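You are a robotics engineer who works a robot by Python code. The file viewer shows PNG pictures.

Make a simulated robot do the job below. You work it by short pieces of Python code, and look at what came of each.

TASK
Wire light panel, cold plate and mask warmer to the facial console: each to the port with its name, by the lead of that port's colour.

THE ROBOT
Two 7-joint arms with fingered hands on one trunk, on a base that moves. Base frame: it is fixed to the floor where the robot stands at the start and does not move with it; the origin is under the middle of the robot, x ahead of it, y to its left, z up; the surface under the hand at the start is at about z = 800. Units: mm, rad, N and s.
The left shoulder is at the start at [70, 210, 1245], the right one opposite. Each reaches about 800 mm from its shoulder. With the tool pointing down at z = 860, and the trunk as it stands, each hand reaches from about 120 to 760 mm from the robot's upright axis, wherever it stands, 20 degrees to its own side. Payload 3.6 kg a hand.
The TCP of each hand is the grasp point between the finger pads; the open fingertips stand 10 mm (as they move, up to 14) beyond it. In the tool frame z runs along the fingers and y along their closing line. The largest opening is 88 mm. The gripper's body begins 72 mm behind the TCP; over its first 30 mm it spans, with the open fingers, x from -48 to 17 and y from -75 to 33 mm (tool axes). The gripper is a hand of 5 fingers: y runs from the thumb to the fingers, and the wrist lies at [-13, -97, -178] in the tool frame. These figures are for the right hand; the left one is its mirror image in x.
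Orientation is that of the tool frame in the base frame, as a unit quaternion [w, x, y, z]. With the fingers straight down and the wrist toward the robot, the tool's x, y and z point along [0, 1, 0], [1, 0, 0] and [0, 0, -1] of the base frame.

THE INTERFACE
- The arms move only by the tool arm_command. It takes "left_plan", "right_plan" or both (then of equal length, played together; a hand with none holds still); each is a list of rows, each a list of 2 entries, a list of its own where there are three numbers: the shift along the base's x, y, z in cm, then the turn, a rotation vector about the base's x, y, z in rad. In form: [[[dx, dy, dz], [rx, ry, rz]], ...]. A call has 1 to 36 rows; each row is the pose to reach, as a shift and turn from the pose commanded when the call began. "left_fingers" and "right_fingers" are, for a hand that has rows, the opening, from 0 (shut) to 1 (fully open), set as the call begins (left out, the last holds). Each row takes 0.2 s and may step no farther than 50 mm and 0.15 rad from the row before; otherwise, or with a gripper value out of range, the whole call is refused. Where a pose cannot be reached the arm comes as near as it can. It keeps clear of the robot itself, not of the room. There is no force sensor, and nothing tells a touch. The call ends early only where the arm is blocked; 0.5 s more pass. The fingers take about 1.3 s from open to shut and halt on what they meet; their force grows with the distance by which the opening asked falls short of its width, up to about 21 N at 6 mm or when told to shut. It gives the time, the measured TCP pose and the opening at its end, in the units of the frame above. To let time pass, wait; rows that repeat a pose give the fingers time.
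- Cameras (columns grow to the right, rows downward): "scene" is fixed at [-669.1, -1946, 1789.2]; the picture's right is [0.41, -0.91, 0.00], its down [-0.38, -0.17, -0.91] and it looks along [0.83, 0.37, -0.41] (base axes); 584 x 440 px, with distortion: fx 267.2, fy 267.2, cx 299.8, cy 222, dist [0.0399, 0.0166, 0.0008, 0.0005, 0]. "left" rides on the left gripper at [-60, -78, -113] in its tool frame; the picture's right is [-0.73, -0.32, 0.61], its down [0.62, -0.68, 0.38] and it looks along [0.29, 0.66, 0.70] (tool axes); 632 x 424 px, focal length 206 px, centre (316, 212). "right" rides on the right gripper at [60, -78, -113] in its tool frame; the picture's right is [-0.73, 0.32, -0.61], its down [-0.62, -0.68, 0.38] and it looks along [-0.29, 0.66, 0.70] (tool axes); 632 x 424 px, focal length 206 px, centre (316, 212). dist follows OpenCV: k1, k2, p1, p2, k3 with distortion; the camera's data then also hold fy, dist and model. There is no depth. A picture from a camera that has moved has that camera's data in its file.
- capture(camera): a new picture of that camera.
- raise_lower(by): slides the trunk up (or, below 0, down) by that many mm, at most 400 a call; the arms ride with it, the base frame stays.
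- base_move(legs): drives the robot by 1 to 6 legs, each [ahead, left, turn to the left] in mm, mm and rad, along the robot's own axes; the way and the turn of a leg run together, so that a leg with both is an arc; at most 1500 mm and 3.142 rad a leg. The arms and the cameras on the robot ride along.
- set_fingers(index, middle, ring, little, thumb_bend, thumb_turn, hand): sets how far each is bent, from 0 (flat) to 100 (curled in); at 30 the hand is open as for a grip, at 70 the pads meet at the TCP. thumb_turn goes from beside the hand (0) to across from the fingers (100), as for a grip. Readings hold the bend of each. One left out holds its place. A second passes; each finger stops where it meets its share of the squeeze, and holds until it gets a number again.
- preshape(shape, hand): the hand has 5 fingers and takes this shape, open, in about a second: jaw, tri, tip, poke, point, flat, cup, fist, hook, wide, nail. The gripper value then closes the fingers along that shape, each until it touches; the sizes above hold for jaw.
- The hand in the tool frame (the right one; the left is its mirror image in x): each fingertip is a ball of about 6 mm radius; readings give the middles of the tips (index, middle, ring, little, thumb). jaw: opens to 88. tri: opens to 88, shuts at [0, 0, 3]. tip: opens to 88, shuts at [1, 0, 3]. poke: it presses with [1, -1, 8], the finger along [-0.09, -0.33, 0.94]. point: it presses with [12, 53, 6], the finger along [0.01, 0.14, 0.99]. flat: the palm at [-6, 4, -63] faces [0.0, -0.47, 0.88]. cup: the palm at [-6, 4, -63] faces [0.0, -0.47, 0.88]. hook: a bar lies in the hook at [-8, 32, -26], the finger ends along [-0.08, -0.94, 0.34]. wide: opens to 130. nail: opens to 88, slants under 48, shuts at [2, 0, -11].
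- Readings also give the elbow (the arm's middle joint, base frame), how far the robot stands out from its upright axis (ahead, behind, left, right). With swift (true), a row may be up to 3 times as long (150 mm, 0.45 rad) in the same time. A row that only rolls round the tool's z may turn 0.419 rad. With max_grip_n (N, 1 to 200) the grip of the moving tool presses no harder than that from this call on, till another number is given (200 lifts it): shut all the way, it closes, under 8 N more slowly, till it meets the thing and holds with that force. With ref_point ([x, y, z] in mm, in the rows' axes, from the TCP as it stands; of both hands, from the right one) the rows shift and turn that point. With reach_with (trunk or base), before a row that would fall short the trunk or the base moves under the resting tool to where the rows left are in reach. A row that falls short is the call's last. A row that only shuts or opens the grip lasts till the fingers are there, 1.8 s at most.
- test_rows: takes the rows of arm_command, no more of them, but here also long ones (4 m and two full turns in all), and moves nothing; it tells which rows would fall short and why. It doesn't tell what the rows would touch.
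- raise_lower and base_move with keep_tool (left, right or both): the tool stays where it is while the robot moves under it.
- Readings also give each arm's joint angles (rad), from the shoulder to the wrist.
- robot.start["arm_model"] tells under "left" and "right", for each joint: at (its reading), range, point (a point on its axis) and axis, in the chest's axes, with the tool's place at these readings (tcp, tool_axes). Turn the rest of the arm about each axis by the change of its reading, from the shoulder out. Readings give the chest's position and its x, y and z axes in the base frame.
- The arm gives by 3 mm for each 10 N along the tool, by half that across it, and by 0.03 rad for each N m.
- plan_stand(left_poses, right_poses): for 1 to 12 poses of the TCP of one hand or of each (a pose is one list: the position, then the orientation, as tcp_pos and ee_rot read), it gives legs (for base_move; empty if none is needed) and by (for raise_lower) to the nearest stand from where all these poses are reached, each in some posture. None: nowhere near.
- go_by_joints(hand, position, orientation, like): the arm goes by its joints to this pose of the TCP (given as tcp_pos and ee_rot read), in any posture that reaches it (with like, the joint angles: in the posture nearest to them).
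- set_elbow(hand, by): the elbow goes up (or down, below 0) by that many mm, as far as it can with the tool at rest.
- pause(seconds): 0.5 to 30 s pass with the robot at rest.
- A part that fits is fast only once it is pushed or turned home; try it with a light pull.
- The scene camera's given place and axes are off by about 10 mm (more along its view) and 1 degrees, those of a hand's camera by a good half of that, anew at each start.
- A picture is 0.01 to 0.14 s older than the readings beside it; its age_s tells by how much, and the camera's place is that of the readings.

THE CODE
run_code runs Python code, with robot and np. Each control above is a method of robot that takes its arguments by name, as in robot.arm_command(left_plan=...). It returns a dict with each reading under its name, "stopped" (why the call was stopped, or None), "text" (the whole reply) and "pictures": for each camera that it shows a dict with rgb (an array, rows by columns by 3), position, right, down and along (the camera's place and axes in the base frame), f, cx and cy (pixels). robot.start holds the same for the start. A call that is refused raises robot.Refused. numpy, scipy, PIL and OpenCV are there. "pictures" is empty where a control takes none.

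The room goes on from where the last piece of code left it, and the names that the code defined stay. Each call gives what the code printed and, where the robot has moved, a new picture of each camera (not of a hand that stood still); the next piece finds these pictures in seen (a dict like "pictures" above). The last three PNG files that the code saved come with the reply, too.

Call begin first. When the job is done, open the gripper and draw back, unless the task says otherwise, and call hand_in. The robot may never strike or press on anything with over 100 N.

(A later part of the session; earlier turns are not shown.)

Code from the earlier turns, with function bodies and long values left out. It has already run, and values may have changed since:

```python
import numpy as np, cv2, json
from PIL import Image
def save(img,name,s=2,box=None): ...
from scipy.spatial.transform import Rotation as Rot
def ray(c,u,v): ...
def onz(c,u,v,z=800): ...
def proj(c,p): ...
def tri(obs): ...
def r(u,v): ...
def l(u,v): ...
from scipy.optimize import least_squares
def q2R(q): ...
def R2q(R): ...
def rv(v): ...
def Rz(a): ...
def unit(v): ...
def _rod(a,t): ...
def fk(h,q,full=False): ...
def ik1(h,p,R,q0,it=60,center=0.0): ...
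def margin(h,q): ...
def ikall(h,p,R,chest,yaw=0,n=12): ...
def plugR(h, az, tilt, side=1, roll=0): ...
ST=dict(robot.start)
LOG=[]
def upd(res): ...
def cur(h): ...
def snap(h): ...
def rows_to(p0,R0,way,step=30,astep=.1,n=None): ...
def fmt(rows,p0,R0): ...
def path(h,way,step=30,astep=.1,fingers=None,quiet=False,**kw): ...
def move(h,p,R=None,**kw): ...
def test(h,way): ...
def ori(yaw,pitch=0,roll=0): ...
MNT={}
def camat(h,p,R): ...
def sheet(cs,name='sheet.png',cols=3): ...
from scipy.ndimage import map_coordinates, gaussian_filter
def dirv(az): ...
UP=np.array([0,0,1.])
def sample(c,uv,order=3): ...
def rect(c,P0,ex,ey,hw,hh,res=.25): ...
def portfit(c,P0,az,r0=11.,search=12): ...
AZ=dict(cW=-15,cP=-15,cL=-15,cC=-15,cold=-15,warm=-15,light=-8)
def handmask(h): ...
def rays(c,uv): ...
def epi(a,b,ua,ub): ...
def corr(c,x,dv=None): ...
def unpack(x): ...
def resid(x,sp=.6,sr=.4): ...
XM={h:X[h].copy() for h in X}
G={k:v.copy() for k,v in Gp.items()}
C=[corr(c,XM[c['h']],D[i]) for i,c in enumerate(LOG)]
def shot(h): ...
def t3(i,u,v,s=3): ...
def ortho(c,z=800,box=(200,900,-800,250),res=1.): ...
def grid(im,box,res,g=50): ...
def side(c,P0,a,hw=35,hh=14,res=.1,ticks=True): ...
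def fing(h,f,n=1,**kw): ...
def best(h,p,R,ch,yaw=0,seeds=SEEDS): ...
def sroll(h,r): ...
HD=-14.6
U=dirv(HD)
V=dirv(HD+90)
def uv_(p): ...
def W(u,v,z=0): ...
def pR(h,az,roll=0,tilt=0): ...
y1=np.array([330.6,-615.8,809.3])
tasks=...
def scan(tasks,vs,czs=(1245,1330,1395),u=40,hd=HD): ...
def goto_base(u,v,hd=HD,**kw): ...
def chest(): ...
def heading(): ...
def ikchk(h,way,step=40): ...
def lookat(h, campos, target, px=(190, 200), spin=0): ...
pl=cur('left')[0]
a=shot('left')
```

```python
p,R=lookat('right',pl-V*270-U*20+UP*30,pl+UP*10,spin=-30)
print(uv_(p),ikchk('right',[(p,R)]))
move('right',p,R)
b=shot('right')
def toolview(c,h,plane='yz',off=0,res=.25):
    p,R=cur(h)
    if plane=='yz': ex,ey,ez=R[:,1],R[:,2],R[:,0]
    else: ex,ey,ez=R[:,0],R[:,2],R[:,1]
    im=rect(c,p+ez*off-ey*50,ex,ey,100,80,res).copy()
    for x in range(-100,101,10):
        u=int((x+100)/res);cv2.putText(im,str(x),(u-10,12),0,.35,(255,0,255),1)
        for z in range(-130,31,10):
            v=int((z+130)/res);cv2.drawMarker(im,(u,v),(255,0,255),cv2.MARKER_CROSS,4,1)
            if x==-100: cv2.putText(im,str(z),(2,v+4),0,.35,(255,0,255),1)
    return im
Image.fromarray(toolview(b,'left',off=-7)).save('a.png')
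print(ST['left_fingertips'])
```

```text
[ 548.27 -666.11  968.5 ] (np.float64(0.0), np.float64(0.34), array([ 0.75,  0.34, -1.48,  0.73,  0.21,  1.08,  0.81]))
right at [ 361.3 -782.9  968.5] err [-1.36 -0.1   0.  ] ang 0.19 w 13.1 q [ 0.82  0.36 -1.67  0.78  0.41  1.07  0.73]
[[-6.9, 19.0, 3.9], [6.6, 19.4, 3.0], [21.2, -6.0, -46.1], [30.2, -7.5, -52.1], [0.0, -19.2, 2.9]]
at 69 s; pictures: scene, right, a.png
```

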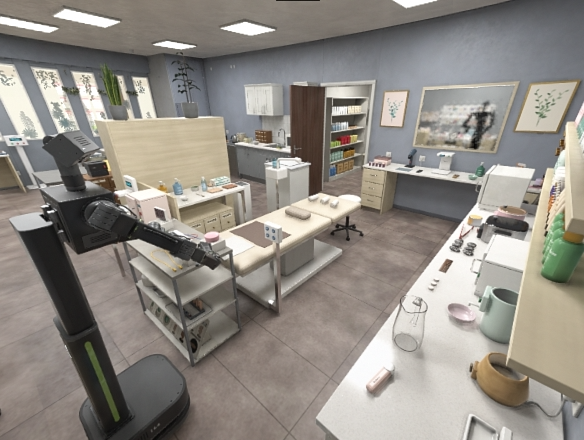

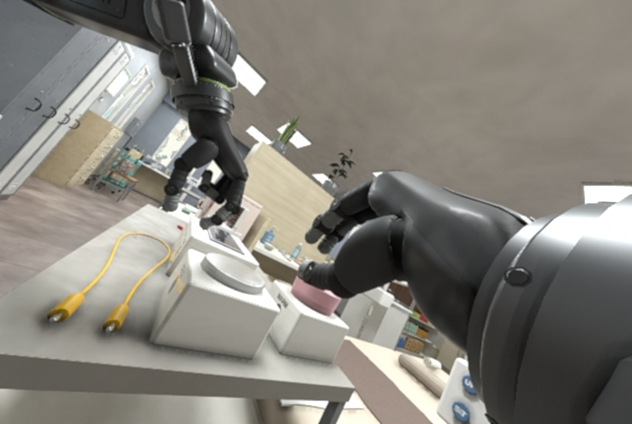

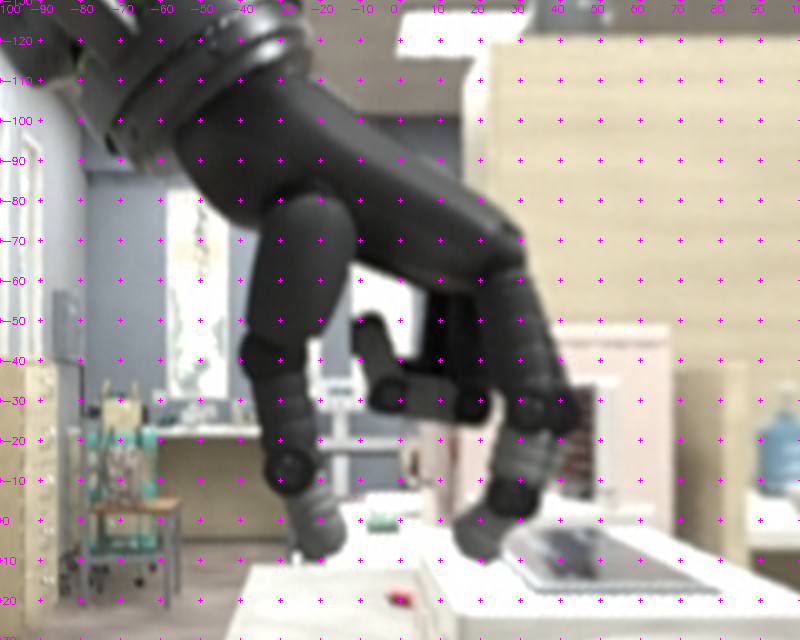

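```python
def plugpts(cen,a):
    a=unit(a);e1=unit(np.cross(a,UP+[.01,0,0]));e2=np.cross(a,e1);th=np.linspace(0,2*np.pi,48)
    ring=lambda s,r:np.array(cen)+a*s+r*(np.outer(np.cos(th),e1)+np.outer(np.sin(th),e2))
    return ring
RB=6.9
def overlay(c,plugs=(),pts=(),cen=None,hw=45,s=7,discs=()):
    uv0=proj(c,cen if cen is not None else plugs[0][0]);u0,v0=int(uv0[0])-hw,int(uv0[1])-hw
    M=np.array([[s,0,-u0*s],[0,s,-v0*s]],float)
    im=cv2.warpAffine(c['rgb'],M,(2*hw*s,2*hw*s),flags=cv2.INTER_CUBIC)
    T=lambda p:np.round((proj(c,p)-[u0,v0])*s).astype(np.int32)
    for ce,a in plugs:
        ring=plugpts(ce,a)
        cv2.polylines(im,[cv2.convexHull(T(np.vstack([ring(-15,RB),ring(15,RB)])))],True,(0,255,0),1)
        cv2.polylines(im,[T(ring(15,RB))],True,(0,255,0),1)
        cv2.polylines(im,[cv2.convexHull(T(np.vstack([ring(15,2.7),ring(21.3,2.7),ring(23.2,1.9),ring(24,.3)])))],True,(0,255,255),1)
    for P0,az in discs:
        ring=plugpts(P0,dirv(az))
        for r_ in (12,3.2): cv2.polylines(im,[T(ring(0,r_))],True,(255,0,255),1)
    for p in pts: cv2.drawMarker(im,tuple(int(x) for x in T(p)),(255,0,255),cv2.MARKER_CROSS,9,1)
    return im
def show(ims,name='a.png'): Image.fromarray(np.hstack(ims)).save(name)
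def chroma(v,col):
    r,g,b=v[...,0],v[...,1],v[...,2]
    return {'y':(r+g)/2-b,'r':r-(g+b)/2,'b':b-(r+g)/2}[col]
def silh(c,cen,a,n=9):
    # silhouette sample points (3d) of the body with outward image normals
    a=unit(a);out=[]
    for s in np.linspace(-12,12,n):
        P0=cen+a*s;v=c['position']-P0;v=v-a*(v@a);dist=np.linalg.norm(v);v/=dist;w=np.cross(a,v)
        for sg in (1,-1):
            e=sg*w*np.sqrt(1-(RB/dist)**2)+v*RB/dist;out.append((P0+e*RB,e,s))
    for end in (1,-1):
        P0=cen+a*15*end;v=c['position']-P0;facing=(v@a)*end>0;v=unit(v-a*(v@a));w=np.cross(a,v)
        for t in np.radians([-65,-50,50,65] if (end==-1 or True) else []):
            e=np.cos(t)*v*(-1 if facing else 1)+np.sin(t)*w
            if end==-1 and abs(t)<1: continue
            out.append((P0+e*RB,None,(np.cross(a,e),a*end)))
    P3=np.array([o[0] for o in out]);uv=proj(c,P3);N=[]
    for o,q in zip(out,uv):
        if o[1] is not None: tg,ow=a,o[1]
        else: tg,ow=o[2]
        t=unit(proj(c,o[0]+tg*.1)-q);nn=np.array([-t[1],t[0]])
        N.append(nn*np.sign(nn@(proj(c,o[0]+ow*.1)-q)))
    return P3,uv,np.array(N)
def seg_occ(c,P3,caps):
    occ=np.zeros(len(P3),bool);o=c['position']
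    for q,r_ in caps:
        d=P3-o;L=np.linalg.norm(d,axis=1);d=d/L[:,None];t=d@(q-o)
        occ|=(np.linalg.norm((q-o)-d*t[:,None],axis=1)<r_)&(t<L+1)
    return occ
def plugfit(cs,cen,a,col,zfix=None,caps=(),sw=(4,3,2,1.5),prior=None,verbose=True):
    cen=np.array(cen,float);a=unit(a)
    for w in sw:
        e1=unit(np.cross(UP,a));e2=np.cross(a,e1);A=[];B=[]
        for c in cs:
            P3,uv,N=silh(c,cen,a);ss=np.arange(-w-1.5,w+1.51,.1)
            v=chroma(sample(c,uv[:,None]+N[:,None]*ss[None,:,None]),col)
            g=-gaussian_filter(np.gradient(v,axis=1),(0,4),mode='nearest');k=g[:,15:-15].argmax(1)+15
            idx=np.arange(len(k));vin=v[idx,k-14];vout=v[idx,np.minimum(k+14,len(ss)-1)]
            ok=(vin-vout>15)&(vout<.5*vin)&(k>15)&(k<len(ss)-16)&~seg_occ(c,P3,caps)&(uv[:,0]>2)&(uv[:,0]<629)&(uv[:,1]>2)&(uv[:,1]<421)
            for i in idx[ok]:
                r_=P3[i]-cen
                J=[N[i]@(proj(c,P3[i]+dd*.01)-uv[i])/.01 for dd in (a,e1,e2,np.cross(e2,r_),np.cross(-e1,r_))]
                A.append(J+[1.]);B.append(ss[k[i]])
        A=np.array(A);B=np.array(B)
        def f(x):
            r_=[(A@x-B)/.25,x[:3]/30,x[3:5]/.3,[x[5]/.25]]
            if zfix is not None: r_+=[[(cen[2]+x[2]-zfix)/.2,(a[2]+x[4])/.01]]
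            if prior is not None: r_+=[prior(cen+x[0]*a+x[1]*e1+x[2]*e2,unit(a+x[3]*e1+x[4]*e2))]
            return np.concatenate(r_)
        s=least_squares(f,np.zeros(6),loss='soft_l1');x=s.x
        cen=cen+x[0]*a+x[1]*e1+x[2]*e2;a=unit(a+x[3]*e1+x[4]*e2)
    if verbose: print('plug',cen,'az %.1f el %.1f'%(np.degrees(np.arctan2(a[1],a[0])),np.degrees(np.arcsin(a[2]))),'n',len(B),'rms %.2f bias %.2f'%(np.sqrt(np.mean((A@x-B)**2)),x[5]))
    return cen,a
py2=plugfit([C[4],C[5],C[12],C[13]],[292,-604.2,809.3],dirv(-107),'y')
py1=plugfit([C[4],C[5],C[12],C[13],C[6]],[330.5,-616.2,809.3],dirv(-106.5),'y')
az=-107.2;g=py2[0]-dirv(az)*4
move('left',g+[0,0,50],pR('left',az))
a=shot('left');b=shot('right')
q2=plugfit([a,b],*py2,'y');q1=plugfit([a,b],*py1,'y')
show([overlay(a,[q2,q1]),overlay(b,[q2,q1])])
```

```text
plug [ 292.28 -604.24  809.16] az -107.2 el -1.2 n 96 rms 0.30 bias -0.46
plug [ 330.45 -616.12  809.5 ] az -106.7 el -1.5 n 119 rms 0.30 bias -0.52
left at [ 293.4 -598.6  855.3] err [-0.07  1.82 -3.86] ang 0.23 w 25.8 q [-0.07  0.48 -0.61  1.76 -0.09 -0.91  0.77]
plug [ 292.46 -603.18  807.61] az -107.5 el 0.6 n 46 rms 0.20 bias -0.35
plug [ 330.73 -615.63  807.47] az -107.5 el 2.9 n 46 rms 0.30 bias -0.24
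at 70 s; pictures: scene, left, a.png
```

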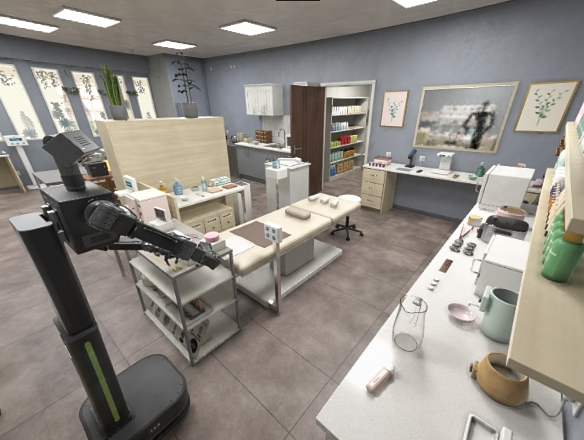

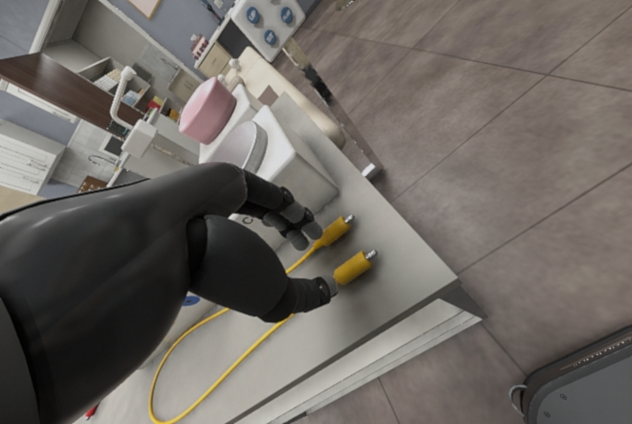

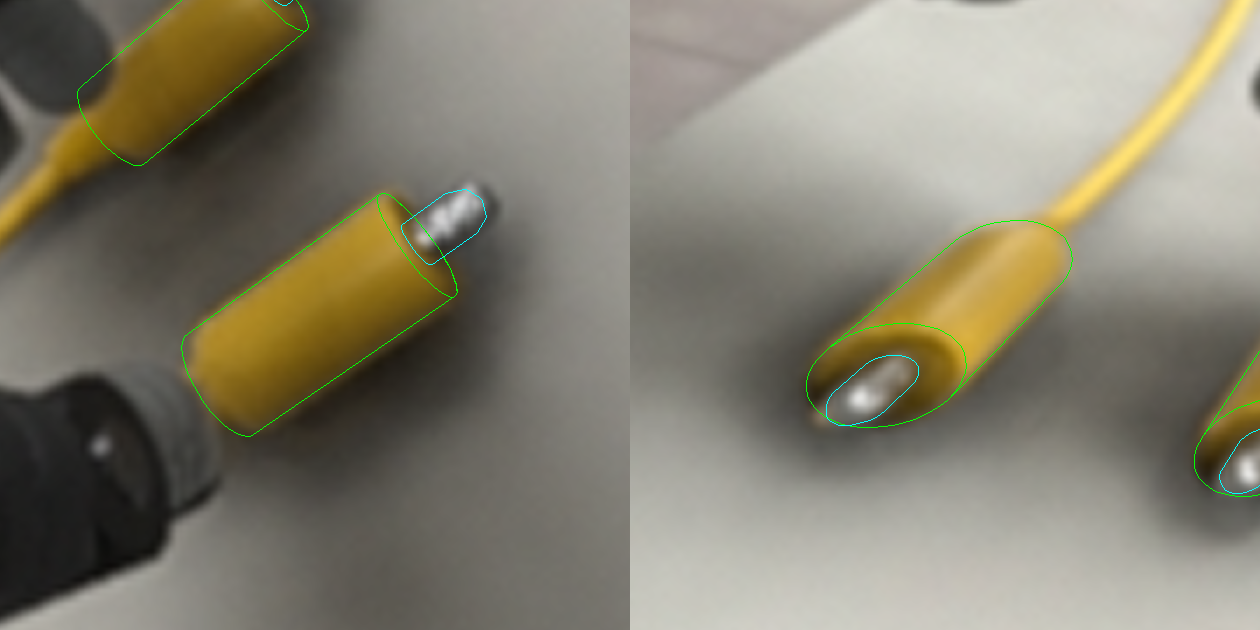

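```python
RB=6.65
for h in ('left','right'):
    cs=[c for c in LOG if c['h']==h]
    T=np.array([c['tR'].T@(c['position']-c['tp']) for c in cs]);M=Rot.from_matrix([c['tR'].T@np.stack([c['right'],c['down'],c['along']],1) for c in cs])
    print(h,T.mean(0),T.std(0),np.degrees((M*M.mean().inv()).as_rotvec().std(0)),np.degrees(Rot.from_matrix(M.mean().as_matrix()@MNT[h][1].T).as_rotvec()))
def tool(c):
    c=LOG[c['id']];t,M=MNT[c['h']];R=Rot.from_matrix(np.stack([c['right'],c['down'],c['along']],1)).as_matrix()@M.T
    p=c['position']-R@t
    return p*.7+c['tp']*.3,rv(.25*Rot.from_matrix(c['tR']@R.T).as_rotvec())@R
CMD={}
def sync(h,c=None):
    c=c or shot(h);CMD[h]=tool(c);return CMD[h]
def path(h,way,step=30,astep=.1,fingers=None,quiet=False,hold=0,**kw):
    p0,R0=cur(h)
    if h in CMD and np.linalg.norm(CMD[h][0]-p0)<8 and np.linalg.norm(Rot.from_matrix(R0@CMD[h][1].T).as_rotvec())<.04: p0,R0=CMD[h]
    rows=rows_to(p0,R0,way,step,astep);rows+=[rows[-1]]*hold
    while rows:
        ch,rows=rows[:36],rows[36:]
        a={h+'_plan':fmt(ch,p0,R0)};a.update(kw)
        if fingers is not None:a[h+'_fingers']=fingers
        res=upd(robot.arm_command(**a));p0,R0=ch[-1];CMD[h]=ch[-1]
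        p,R=cur(h)
        if res.get('stopped') or np.linalg.norm(p-p0)>8:
            print('!!',res['text'][:300]);CMD.pop(h);break
    if not quiet: print(h,'at',p,'err',p-ch[-1][0],'ang',round(np.degrees(np.linalg.norm(Rot.from_matrix(R@ch[-1][1].T).as_rotvec())),2),'w',ST[h+'_width'],'q',np.array(ST[h+'_joint angles']))
    return res
def shift(h,d,**kw): return move(h,CMD[h][0]+np.array(d,float),CMD[h][1],**kw)
def intool(c,pl):
    p,R=tool(c);return R.T@(pl[0]-p),R.T@pl[1]
print(sync('left',a)[0])
az=-107.3;g=q2[0]-dirv(az)*4
move('left',g+[0,0,14],pR('left',az),step=15,hold=1)
a=shot('left');b=shot('right');print(tool(a)[0])
q2=plugfit([a,b],*q2,'y',zfix=807.8);print(intool(a,q2))
show([overlay(a,[q2]),overlay(b,[q2])])
```

```text
left [ -58.97  -77.64 -113.04] [0.84 0.95 0.93] [0.07 0.08 0.08] [0.   0.11 0.01]
right [  59.82  -77.62 -113.74] [0.93 0.76 0.64] [0.1  0.11 0.09] [-0.04 -0.08  0.04]
[ 292.79 -598.36  855.45]
left at [ 294.5 -600.4  822. ] err [ 0.85 -1.04  0.39] ang 0.26 w 25.8 q [-0.06  0.43 -0.62  1.63 -0.14 -0.81  0.78]
[ 295.75 -599.63  822.47]
plug [ 292.81 -603.8   809.58] az -107.1 el -0.1 n 42 rms 0.41 bias -0.14
(array([-4.92, -1.62, 12.86]), array([-1.,  0., -0.]))
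at 71 s; pictures: scene, left, a.png
```

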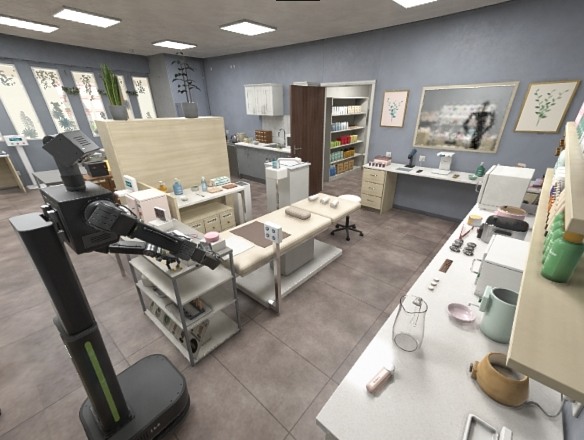

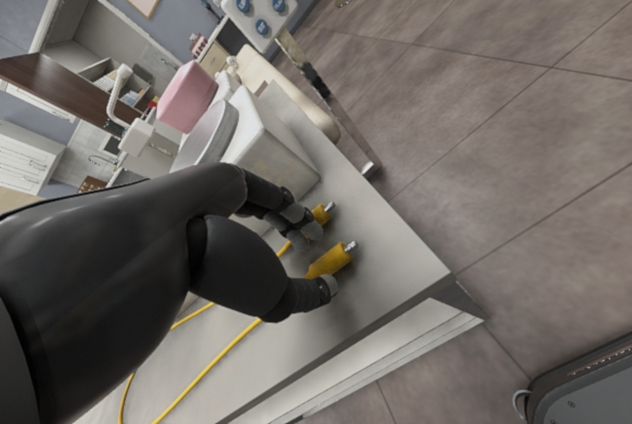

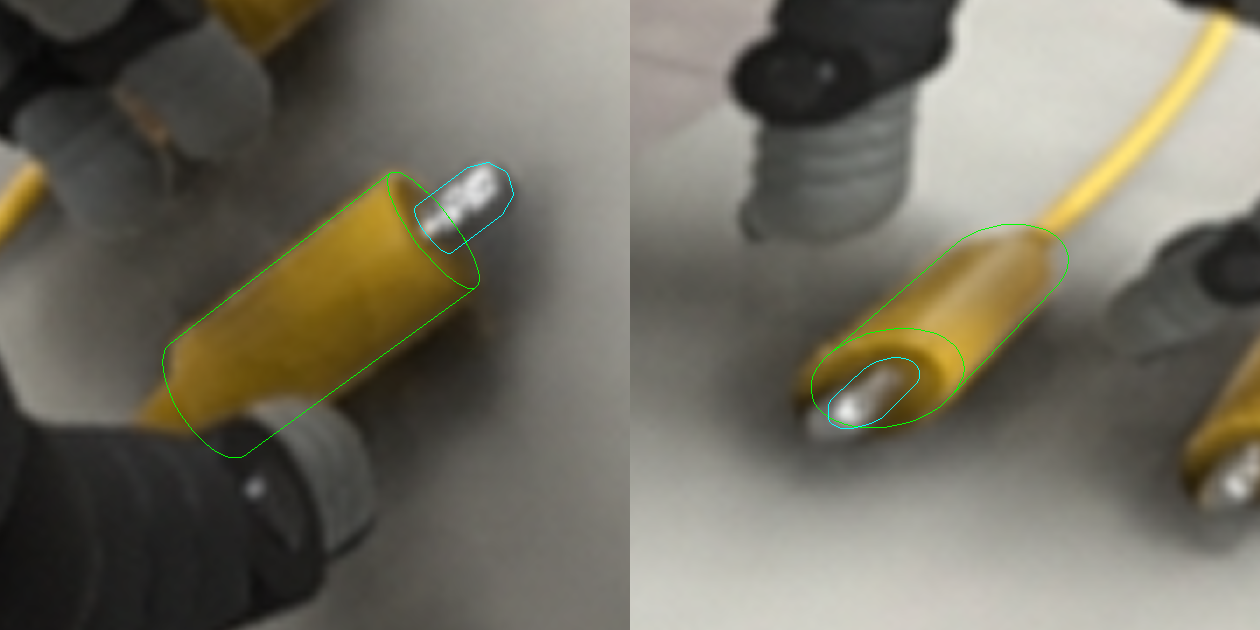

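```python
R=CMD['left'][1]
shift('left',R@[-.7,-1.4,0]+[0,0,-10.5],step=6,hold=1)
a=shot('left');b=shot('right');print(tool(a)[0],ST['left_fingertips'])
im1=overlay(b,[],cen=q2[0],hw=60,s=5)
fing('left',0)
a=shot('left');b=shot('right');print(tool(a)[0],ST['left_width'],ST['left_fingertips'])
show([im1,overlay(b,[],cen=q2[0],hw=60,s=5),overlay(a,[],cen=q2[0],hw=60,s=5)])
```

```text
left at [ 294.8 -601.3  811.1] err [ 2.69 -1.69 -0.01] ang 0.24 w 25.7 q [-0.06  0.41 -0.62  1.58 -0.16 -0.77  0.79]
[ 293.8  -600.9   810.79] [[-6.9, 19.0, 3.9], [6.6, 19.4, 3.0], [21.2, -6.0, -46.1], [30.2, -7.5, -52.1], [0.0, -19.2, 2.9]]
[ 293.6  -600.98  810.74] 4.4 [[-10.4, 6.8, 3.7], [7.0, 8.7, 3.0], [21.2, -7.1, -51.0], [29.5, -5.8, -55.7], [0.7, -12.1, 1.5]]
at 74 s; pictures: scene, left, a.png
```

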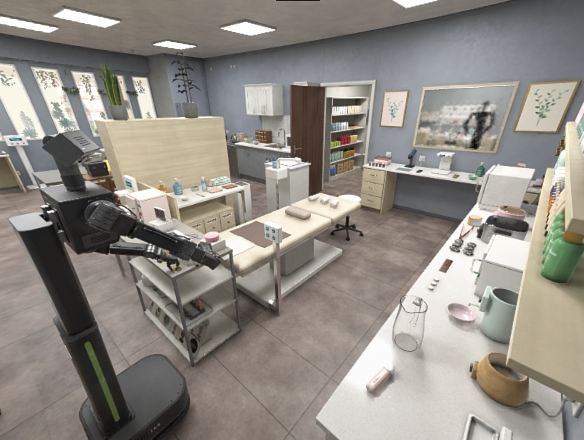

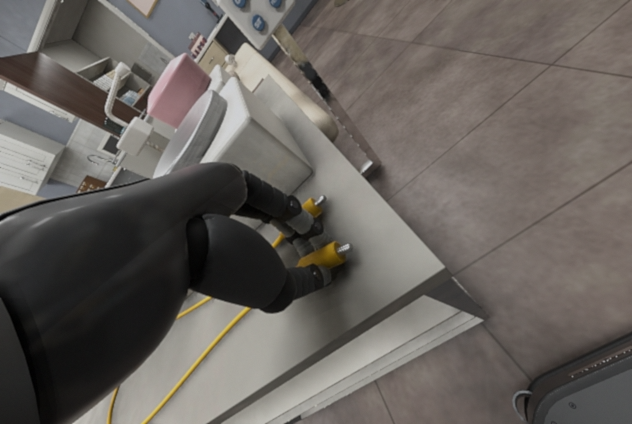

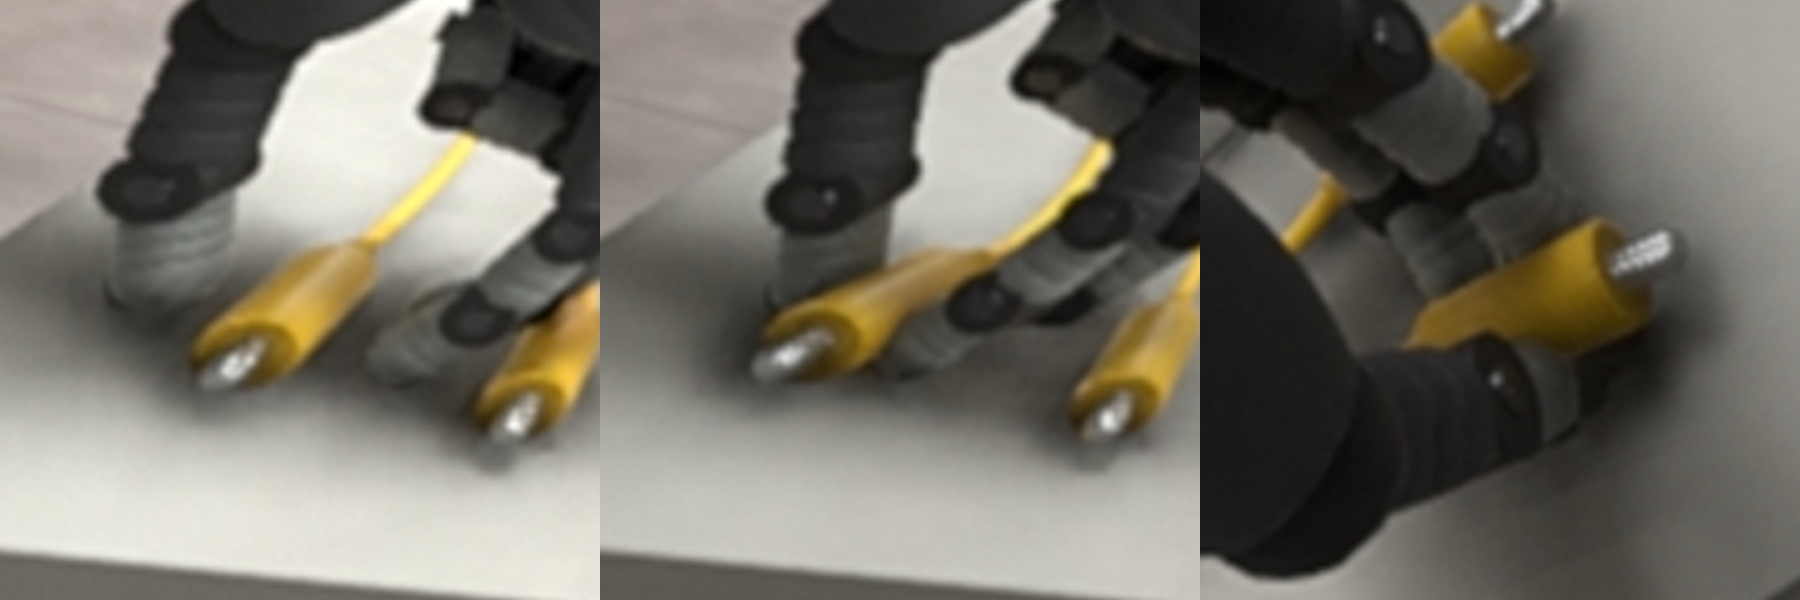

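```python
shift('left',[0,0,35],step=8,hold=1)
a=shot('left');b=shot('right');print(tool(a)[0],ST['left_width'],ST['left_fingertips'])
def fingercaps(h,c):
    p,R=tool(c);tips=np.array(c['tips']);caps=[]
    for i,dv in ((0,[0,.7,-.7]),(1,[0,.7,-.7]),(4,[0,-.4,-.9])):
        for s_ in (0,6,12,18,24): caps.append((p+R@(tips[i]+np.array(dv)*s_),8+s_*.12))
    return caps
p,R=tool(a)
pl=plugfit([a,b],p+R@[-4,-2,-3],R@[-1,-.12,-.05],'y',caps=fingercaps('left',a),sw=(5,4,3,2,1.5));print(intool(a,pl))
show([overlay(a,[pl]),overlay(b,[pl])])
```

```text
left at [ 294.5 -600.7  847.5] err [ 2.39 -1.09  1.39] ang 0.26 w 0.0 q [-0.07  0.46 -0.61  1.73 -0.11 -0.88  0.76]
[ 293.76 -599.63  846.55] 0.0 [[-8.4, -0.9, 2.1], [8.0, 1.2, 1.4], [20.8, -6.3, -49.3], [29.3, -7.3, -54.9], [0.5, 3.0, -0.8]]
Traceback (most recent call last):
  File "code26", line 10, in <module>
    pl=plugfit([a,b],p+R@[-4,-2,-3],R@[-1,-.12,-.05],'y',caps=fingercaps('left',a),sw=(5,4,3,2,1.5));print(intool(a,pl))
  File "code23", line 72, in plugfit
    s=least_squares(f,np.zeros(6),loss='soft_l1');x=s.x
  File "code23", line 68, in f
    r_=[(A@x-B)/.25,x[:3]/30,x[3:5]/.3,[x[5]/.25]]
         ~^~
ValueError: matmul: Input operand 1 has a mismatch in its core dimension 0, with gufunc signature (n?,k),(k,m?)->(n?,m?) (size 6 is different from 0)
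at 76 s; pictures: scene, left
```

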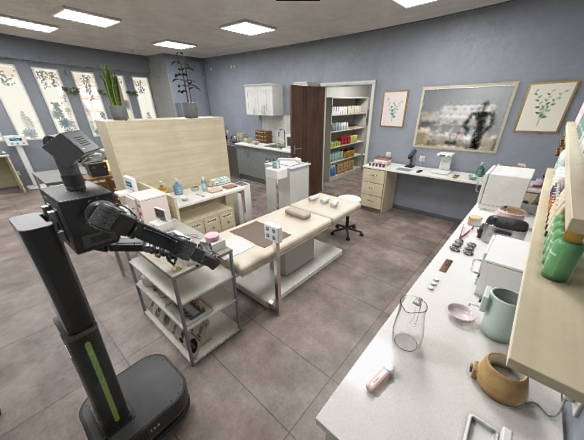

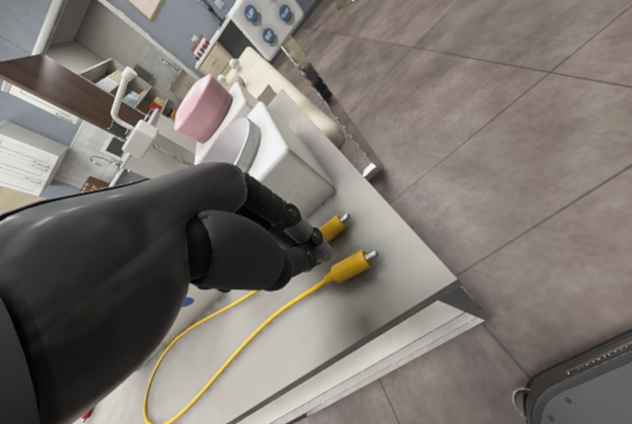

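```python
print([(c['id'],c['h']) for c in LOG[-8:]])
a0,b0,a1,b1,a2,b2=C[-6:]
def fitshow(cs,cen,ax,col,h=None,**kw):
    caps=fingercaps(h,[c for c in cs if c['h']==h][0]) if h else ()
    pl=plugfit(cs,cen,ax,col,caps=caps,**kw)
    if h: print('in tool',intool([c for c in cs if c['h']==h][0],pl))
    return pl
pl0=fitshow([a0,b0],*q2,'y','left')
p,R=tool(a1)
pl1=fitshow([a1,b1],p+R@[-4,-2,-1],R@[-1,-.12,-.05],'y','left',sw=(5,4,3,2,1.5))
pl2=fitshow([a2,b2],*q2,'y','left',sw=(6,5,4,3,2,1.5))
def tipsw(c):
    p,R=tool(c);return [p+R@t for t in np.array(c['tips'])[[0,1,4]]]
Image.fromarray(np.vstack([np.hstack([overlay(c,[pl],pts=tipsw(aa),hw=40,s=7) for c,pl,aa in zip(cs,(pl0,pl1,pl2),(a0,a1,a2))]) for cs in((a0,a1,a2),(b0,b1,b2))])).save('a.png')
```

```text
[(28, 'left'), (29, 'right'), (30, 'left'), (31, 'right'), (32, 'left'), (33, 'right'), (34, 'left'), (35, 'right')]
plug [ 292.31 -602.29  806.71] az -107.6 el 1.6 n 38 rms 0.32 bias 0.09
in tool (array([-1.79, -1.02,  4.06]), array([-1.  , -0.01, -0.03]))
plug [ 289.42 -604.55  807.67] az -119.9 el 2.0 n 28 rms 0.37 bias 0.30
in tool (array([-4.67, -2.94,  3.04]), array([-0.98, -0.22, -0.04]))
plug [ 291.49 -604.97  806.55] az -114.6 el 0.7 n 44 rms 0.24 bias 0.09
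in tool (array([-5.95, -0.7 , 39.97]), array([-0.99, -0.13, -0.02]))
at 76 s; pictures: a.png
```

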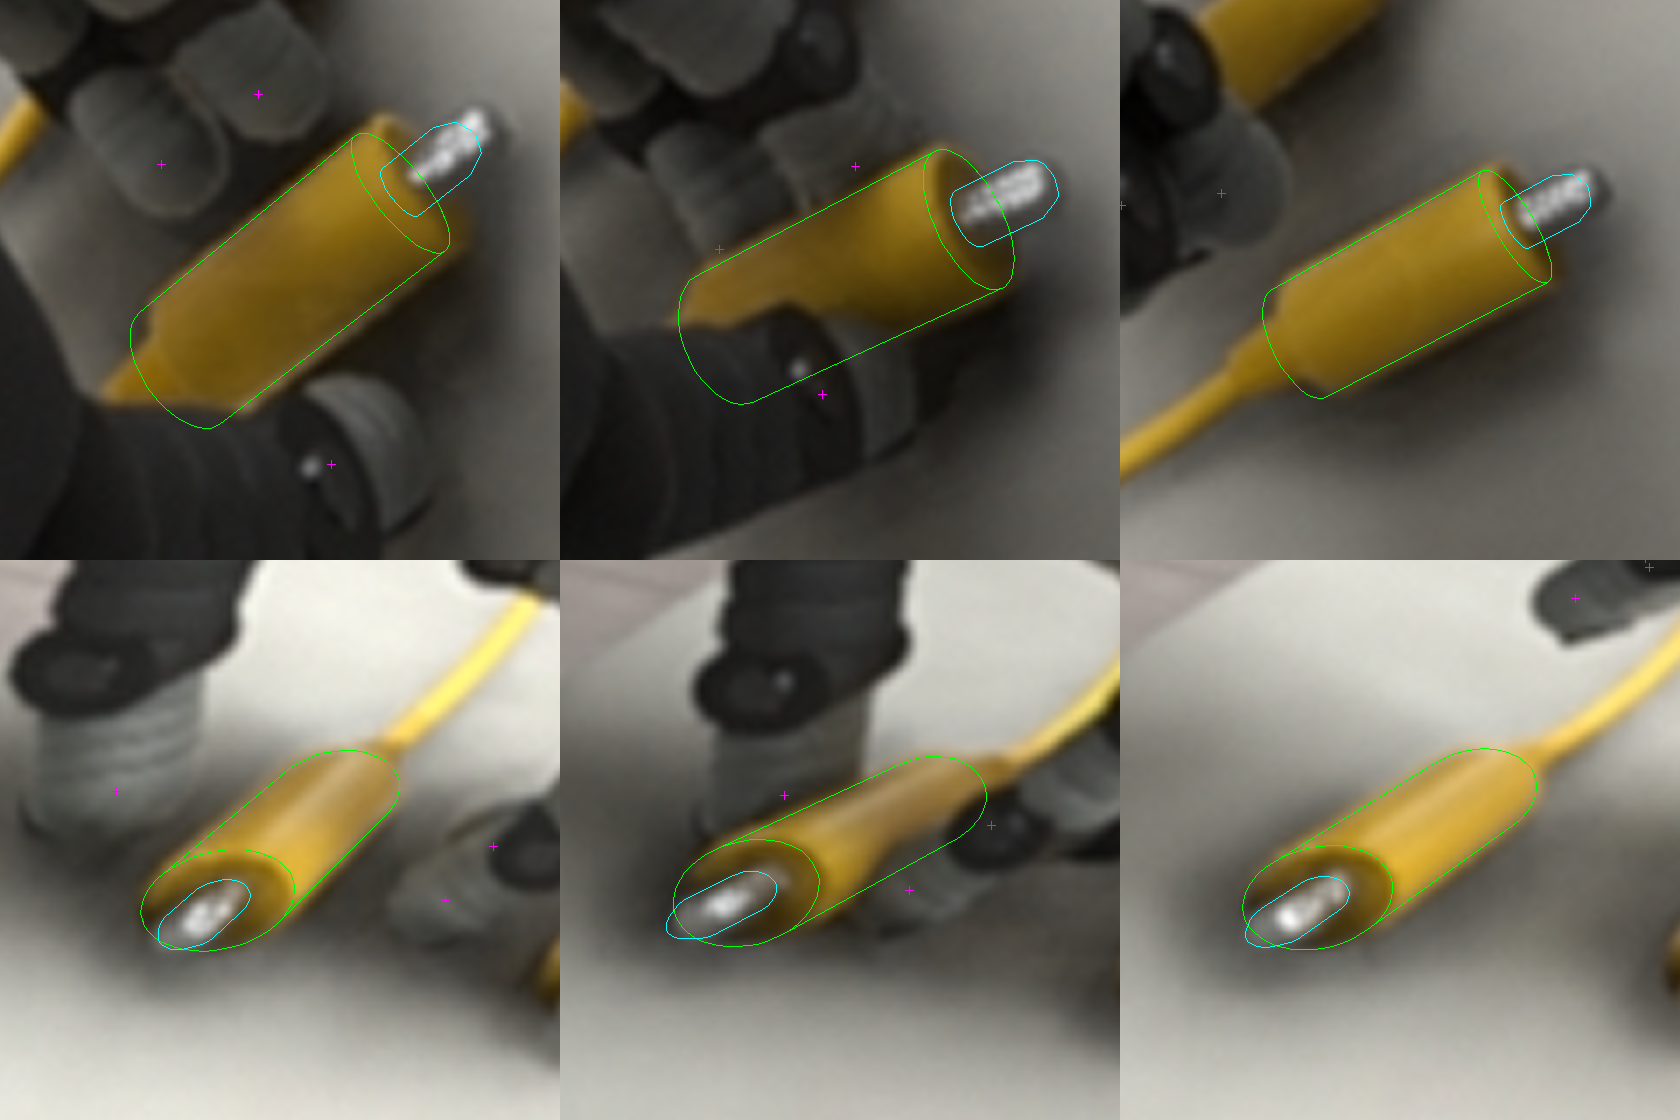

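```python
fing('left',.28)
az=-114.6;cen=np.array([291.3,-605.6,807]);g=cen-dirv(az)*4
off=np.array([1.5,-.7,0])   # measured minus commanded
path('left',[(g-off+[0,0,20],pR('left',az))],step=10,hold=1)
path('left',[(g-off+[0,0,1.7],pR('left',az))],step=6,hold=1)
a0=shot('left');b0=shot('right');print(tool(a0)[0],ST['left_fingertips'])
pl0=fitshow([a0,b0],cen,dirv(az),'y','left')
fing('left',.09,n=2)
a1=shot('left');b1=shot('right');print(tool(a1)[0],ST['left_width'],ST['left_fingertips'],ST['left_bend'])
pl1=fitshow([a1,b1],*pl0,'y','left')
def show2(L,hw=40,s=7,name='a.png'):
    Image.fromarray(np.vstack([np.hstack([overlay(t[k],[t[2]],pts=tipsw(t[0]),hw=hw,s=s) for t in L]) for k in (0,1)])).save(name)
show2([(a0,b0,pl0),(a1,b1,pl1)])
```

```text
left at [ 293.8 -601.8  828.2] err [ 2.33 -0.54  1.2 ] ang 0.26 w 24.8 q [-0.04  0.5  -0.67  1.65 -0.03 -0.76  0.67]
left at [ 294.7 -602.6  810.4] err [ 3.23 -1.34  1.7 ] ang 0.13 w 24.9 q [-0.01  0.48 -0.69  1.56 -0.05 -0.7   0.7 ]
[ 295.55 -602.26  810.06] [[-7.9, 17.6, 2.9], [7.1, 18.1, 3.2], [21.4, -6.0, -45.8], [30.6, -6.4, -51.5], [-0.4, -18.9, 2.0]]
plug [ 291.01 -607.65  808.56] az -114.6 el 1.9 n 46 rms 0.32 bias 0.09
in tool (array([-6.8 , -1.88,  1.47]), array([-1.  ,  0.  , -0.04]))
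[ 295.72 -602.48  809.98] 10.5 [[-7.0, 8.9, 2.7], [7.7, 9.8, 1.8], [20.8, -5.6, -49.3], [29.6, -5.9, -54.3], [0.3, -11.6, 1.9]] [67.0, 67.0, 97.0, 98.0, 65.0, 100.0]
plug [ 291.79 -607.65  808.77] az -116.9 el 0.8 n 31 rms 0.37 bias 0.15
in tool (array([-6.34, -1.43,  1.19]), array([-1.  , -0.04, -0.02]))
at 80 s; pictures: scene, left, a.png
```

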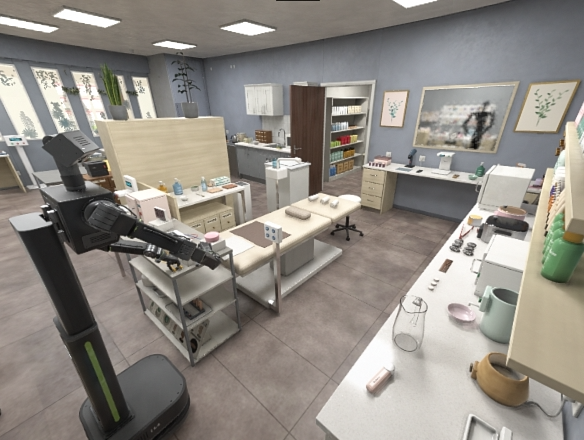

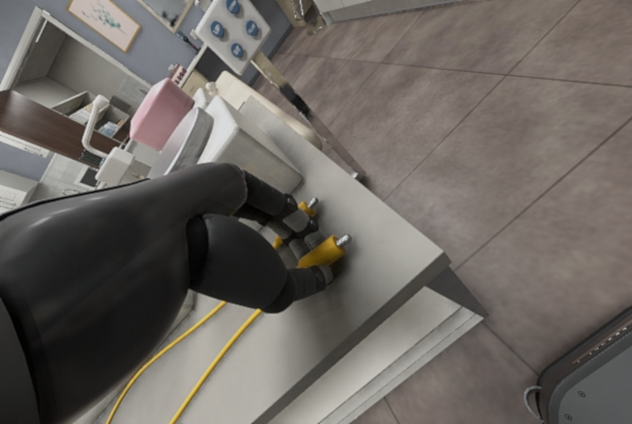

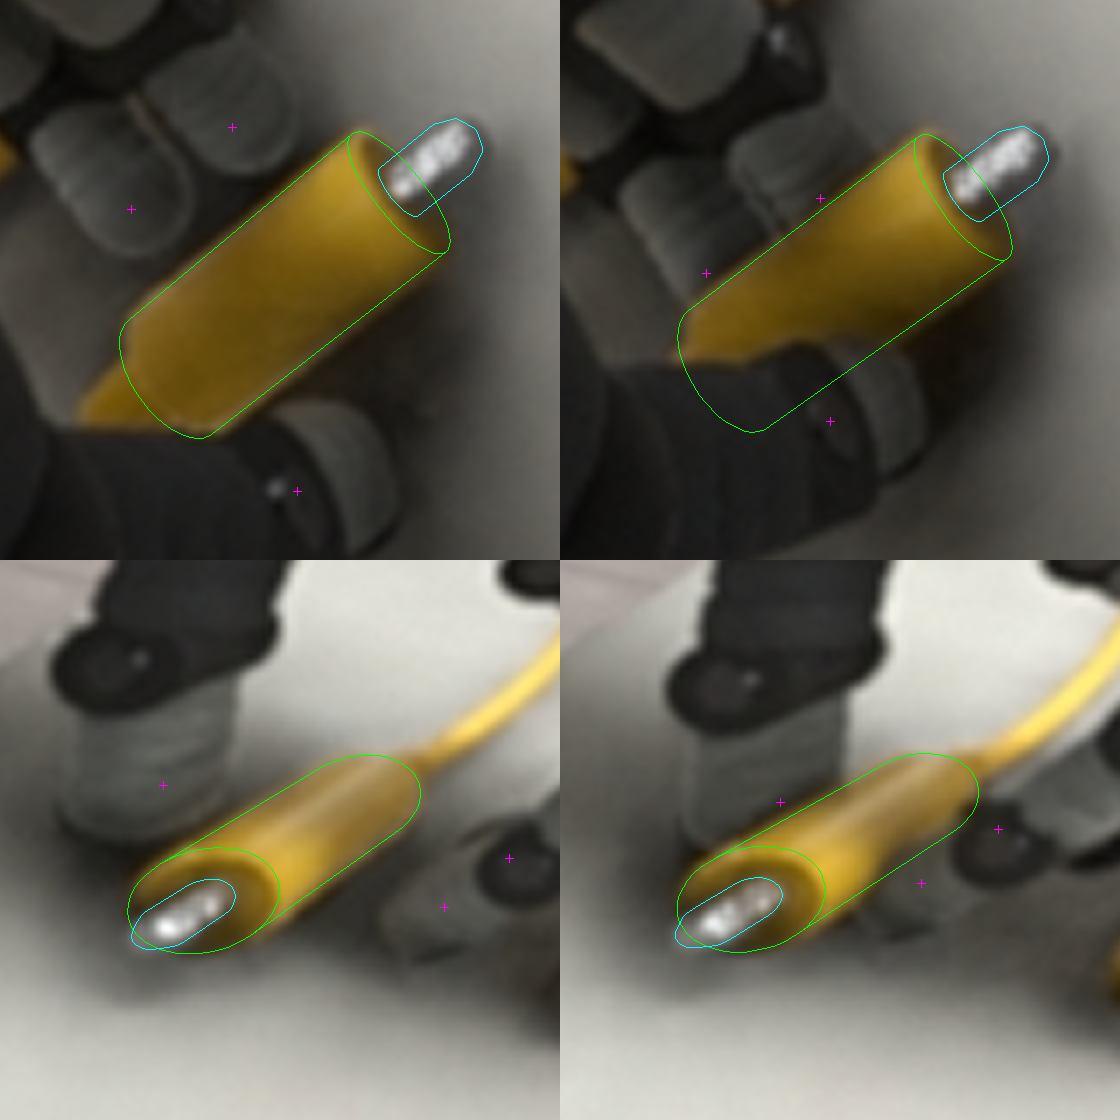

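```python
fing('left',.24)
R=CMD['left'][1]
shift('left',R@[-3,-.8,0],hold=1)
fing('left',.09,n=2)
a0=shot('left');b0=shot('right');print(tool(a0)[0],ST['left_width'],ST['left_fingertips'])
pl0=fitshow([a0,b0],*pl1,'y','left')
shift('left',[0,0,30],step=6,hold=2)
a1=shot('left');b1=shot('right');print(tool(a1)[0],ST['left_width'],ST['left_fingertips'],ST['left_bend'])
pl1=fitshow([a1,b1],pl0[0]+[0,0,30],pl0[1],'y','left')
show2([(a0,b0,pl0),(a1,b1,pl1)])
```

```text
left at [ 292.8 -604.5  811.1] err [ 3.31 -0.84  2.4 ] ang 0.17 w 20.6 q [-0.02  0.47 -0.69  1.57 -0.06 -0.71  0.7 ]
[ 292.57 -603.34  810.04] 9.7 [[-7.6, 9.2, 1.7], [7.4, 9.3, 2.5], [20.5, -5.7, -50.2], [30.6, -7.0, -55.1], [0.2, -11.7, 2.0]]
plug [ 290.32 -605.61  807.53] az -115.8 el 1.4 n 30 rms 0.31 bias 0.14
in tool (array([-3.01, -1.11,  2.49]), array([-1.  , -0.02, -0.03]))
left at [ 290.5 -603.7  838.3] err [ 1.01 -0.04 -0.4 ] ang 0.17 w 9.7 q [-0.03  0.51 -0.68  1.7  -0.03 -0.8   0.69]
[ 291.59 -603.83  838.66] 9.7 [[-6.8, 9.5, 4.3], [7.1, 10.1, 2.7], [20.4, -4.4, -54.6], [31.1, -5.3, -59.1], [0.2, -11.7, 2.0]] [66.0, 67.0, 100.0, 100.0, 64.0, 100.0]
plug [ 288.96 -607.15  837.33] az -115.0 el 2.8 n 33 rms 0.37 bias 0.08
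in tool (array([-4.12, -1.01,  1.31]), array([-1.  , -0.01, -0.05]))
at 87 s; pictures: scene, left, a.png
```

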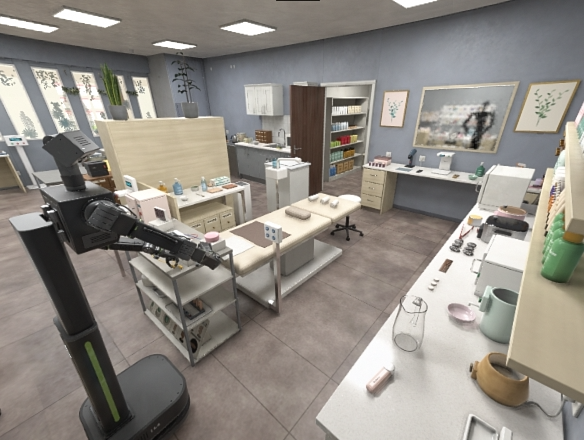

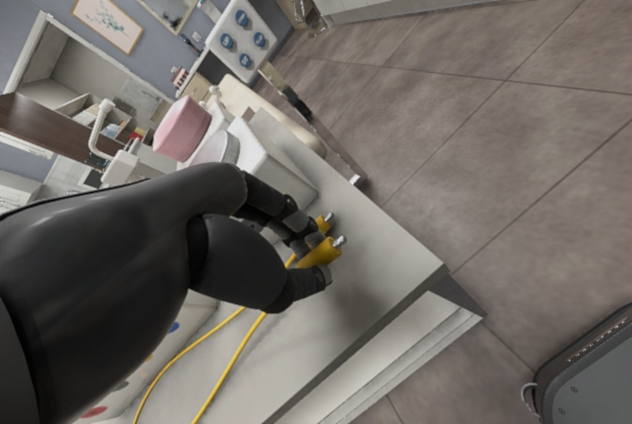

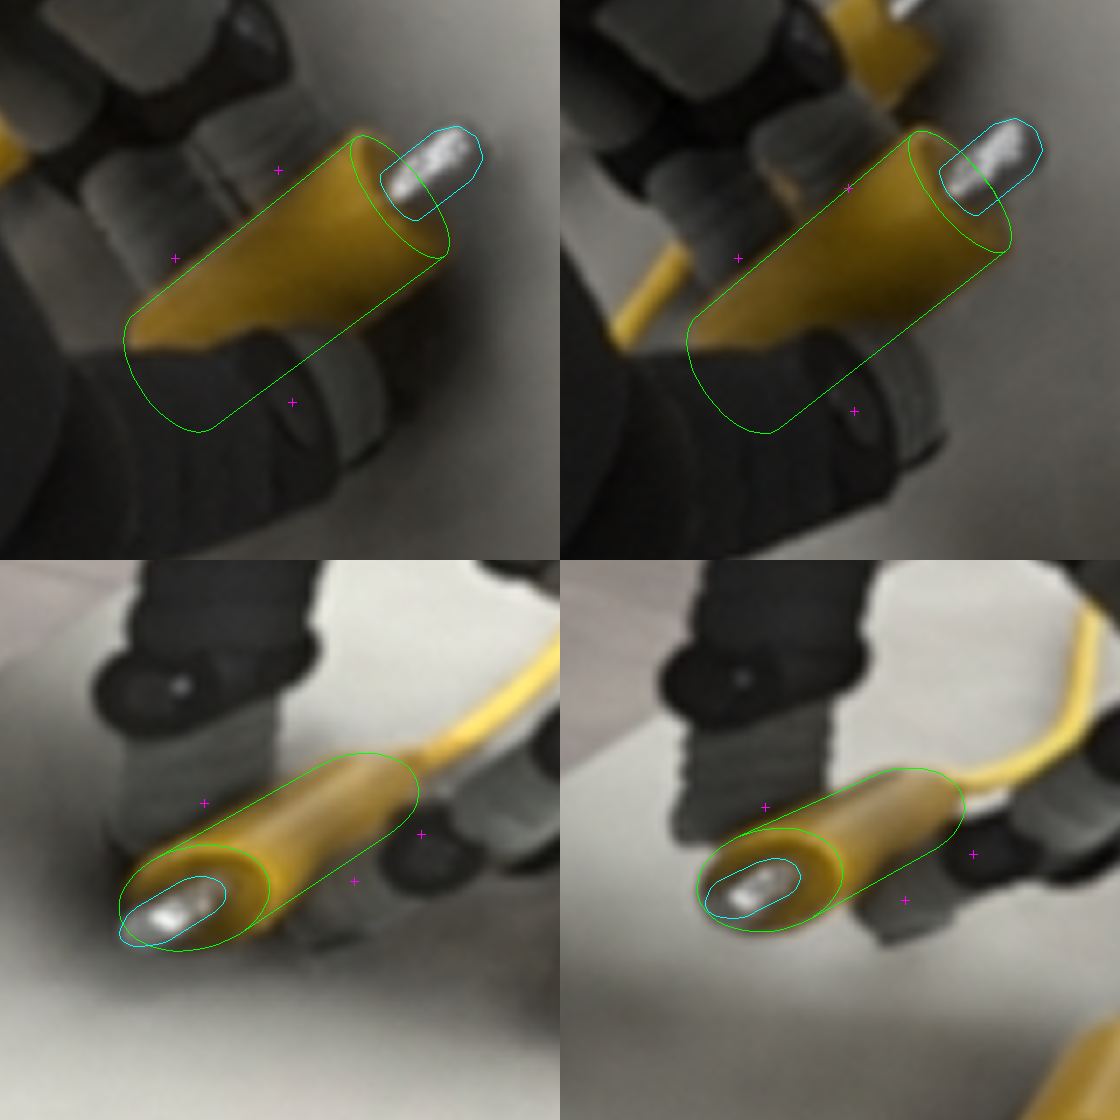

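```python
def owncam(c):
    # the same picture with its camera placed in the tool frame (free of reading noise)
    h=c['h'];t,M=MNT[h];o=dict(c);o.update(position=t,right=M[:,0],down=M[:,1],along=M[:,2],f=205.5,cx=316.,cy=212.)
    return corr(o,XM[h])
def owncaps(c):
    tips=np.array(c['tips']);caps=[]
    for i,dv in ((0,[0,.7,-.7]),(1,[0,.7,-.7]),(4,[0,-.4,-.9])):
        for s_ in (0,6,12,18,24): caps.append((tips[i]+np.array(dv)*s_,8+s_*.12))
    return caps
def pinpx(c,col):
    # centroid of the coloured blob near the TCP in the hand's own picture
    u0=316+(12 if c['h']=='left' else -12)
    sub=chroma(c['rgb'][232:278,u0-32:u0+32].astype(float),col);m=np.clip((sub-15)/15,0,1)
    yy,xx=np.mgrid[232:278,u0-32:u0+32];return np.array([(m*xx).sum(),(m*yy).sum()])/m.sum(),m.sum()
upd(robot.pause(seconds=6))
a2=shot('left');print(ST['left_width'],ST['left_fingertips'])
show([overlay(owncam(c),[intool(a1,pl1)],hw=35,s=9) for c in (a1,a2)])
```

```text
9.6 [[-6.8, 9.5, 4.3], [7.1, 10.1, 2.7], [21.0, -4.4, -50.7], [30.7, -6.5, -56.0], [-0.3, -13.0, 1.7]]
at 93 s; pictures: scene, a.png
```

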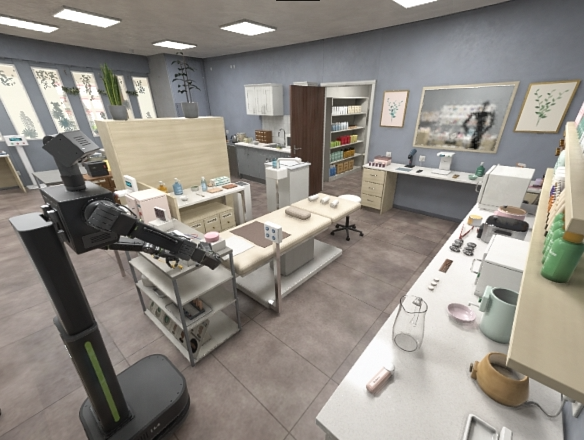

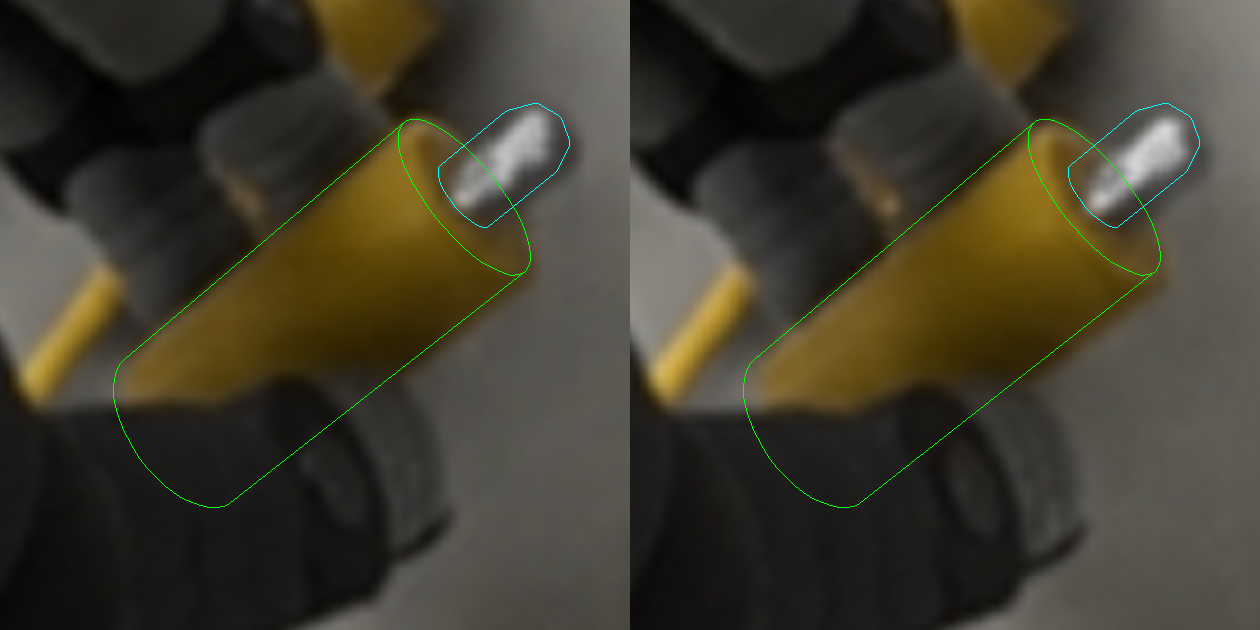

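```python
b2=shot('right')
upd(robot.pause(seconds=10))
a3=shot('left');b3=shot('right');print(ST['left_width'],ST['left_fingertips'])
Image.fromarray(np.vstack([np.hstack([overlay(owncam(c),[intool(a1,pl1)],hw=30,s=9) for c in (a1,a2,a3)]),np.hstack([overlay(dict(b1,rgb=c['rgb']),[pl1],hw=30,s=9) for c in (b1,b2,b3)])])).save('a.png')
```

```text
10.0 [[-8.2, 9.0, 3.3], [7.1, 10.1, 2.7], [20.6, -2.4, -54.7], [31.6, -4.4, -58.9], [1.1, -12.7, 2.4]]
at 103 s; pictures: scene, a.png
```

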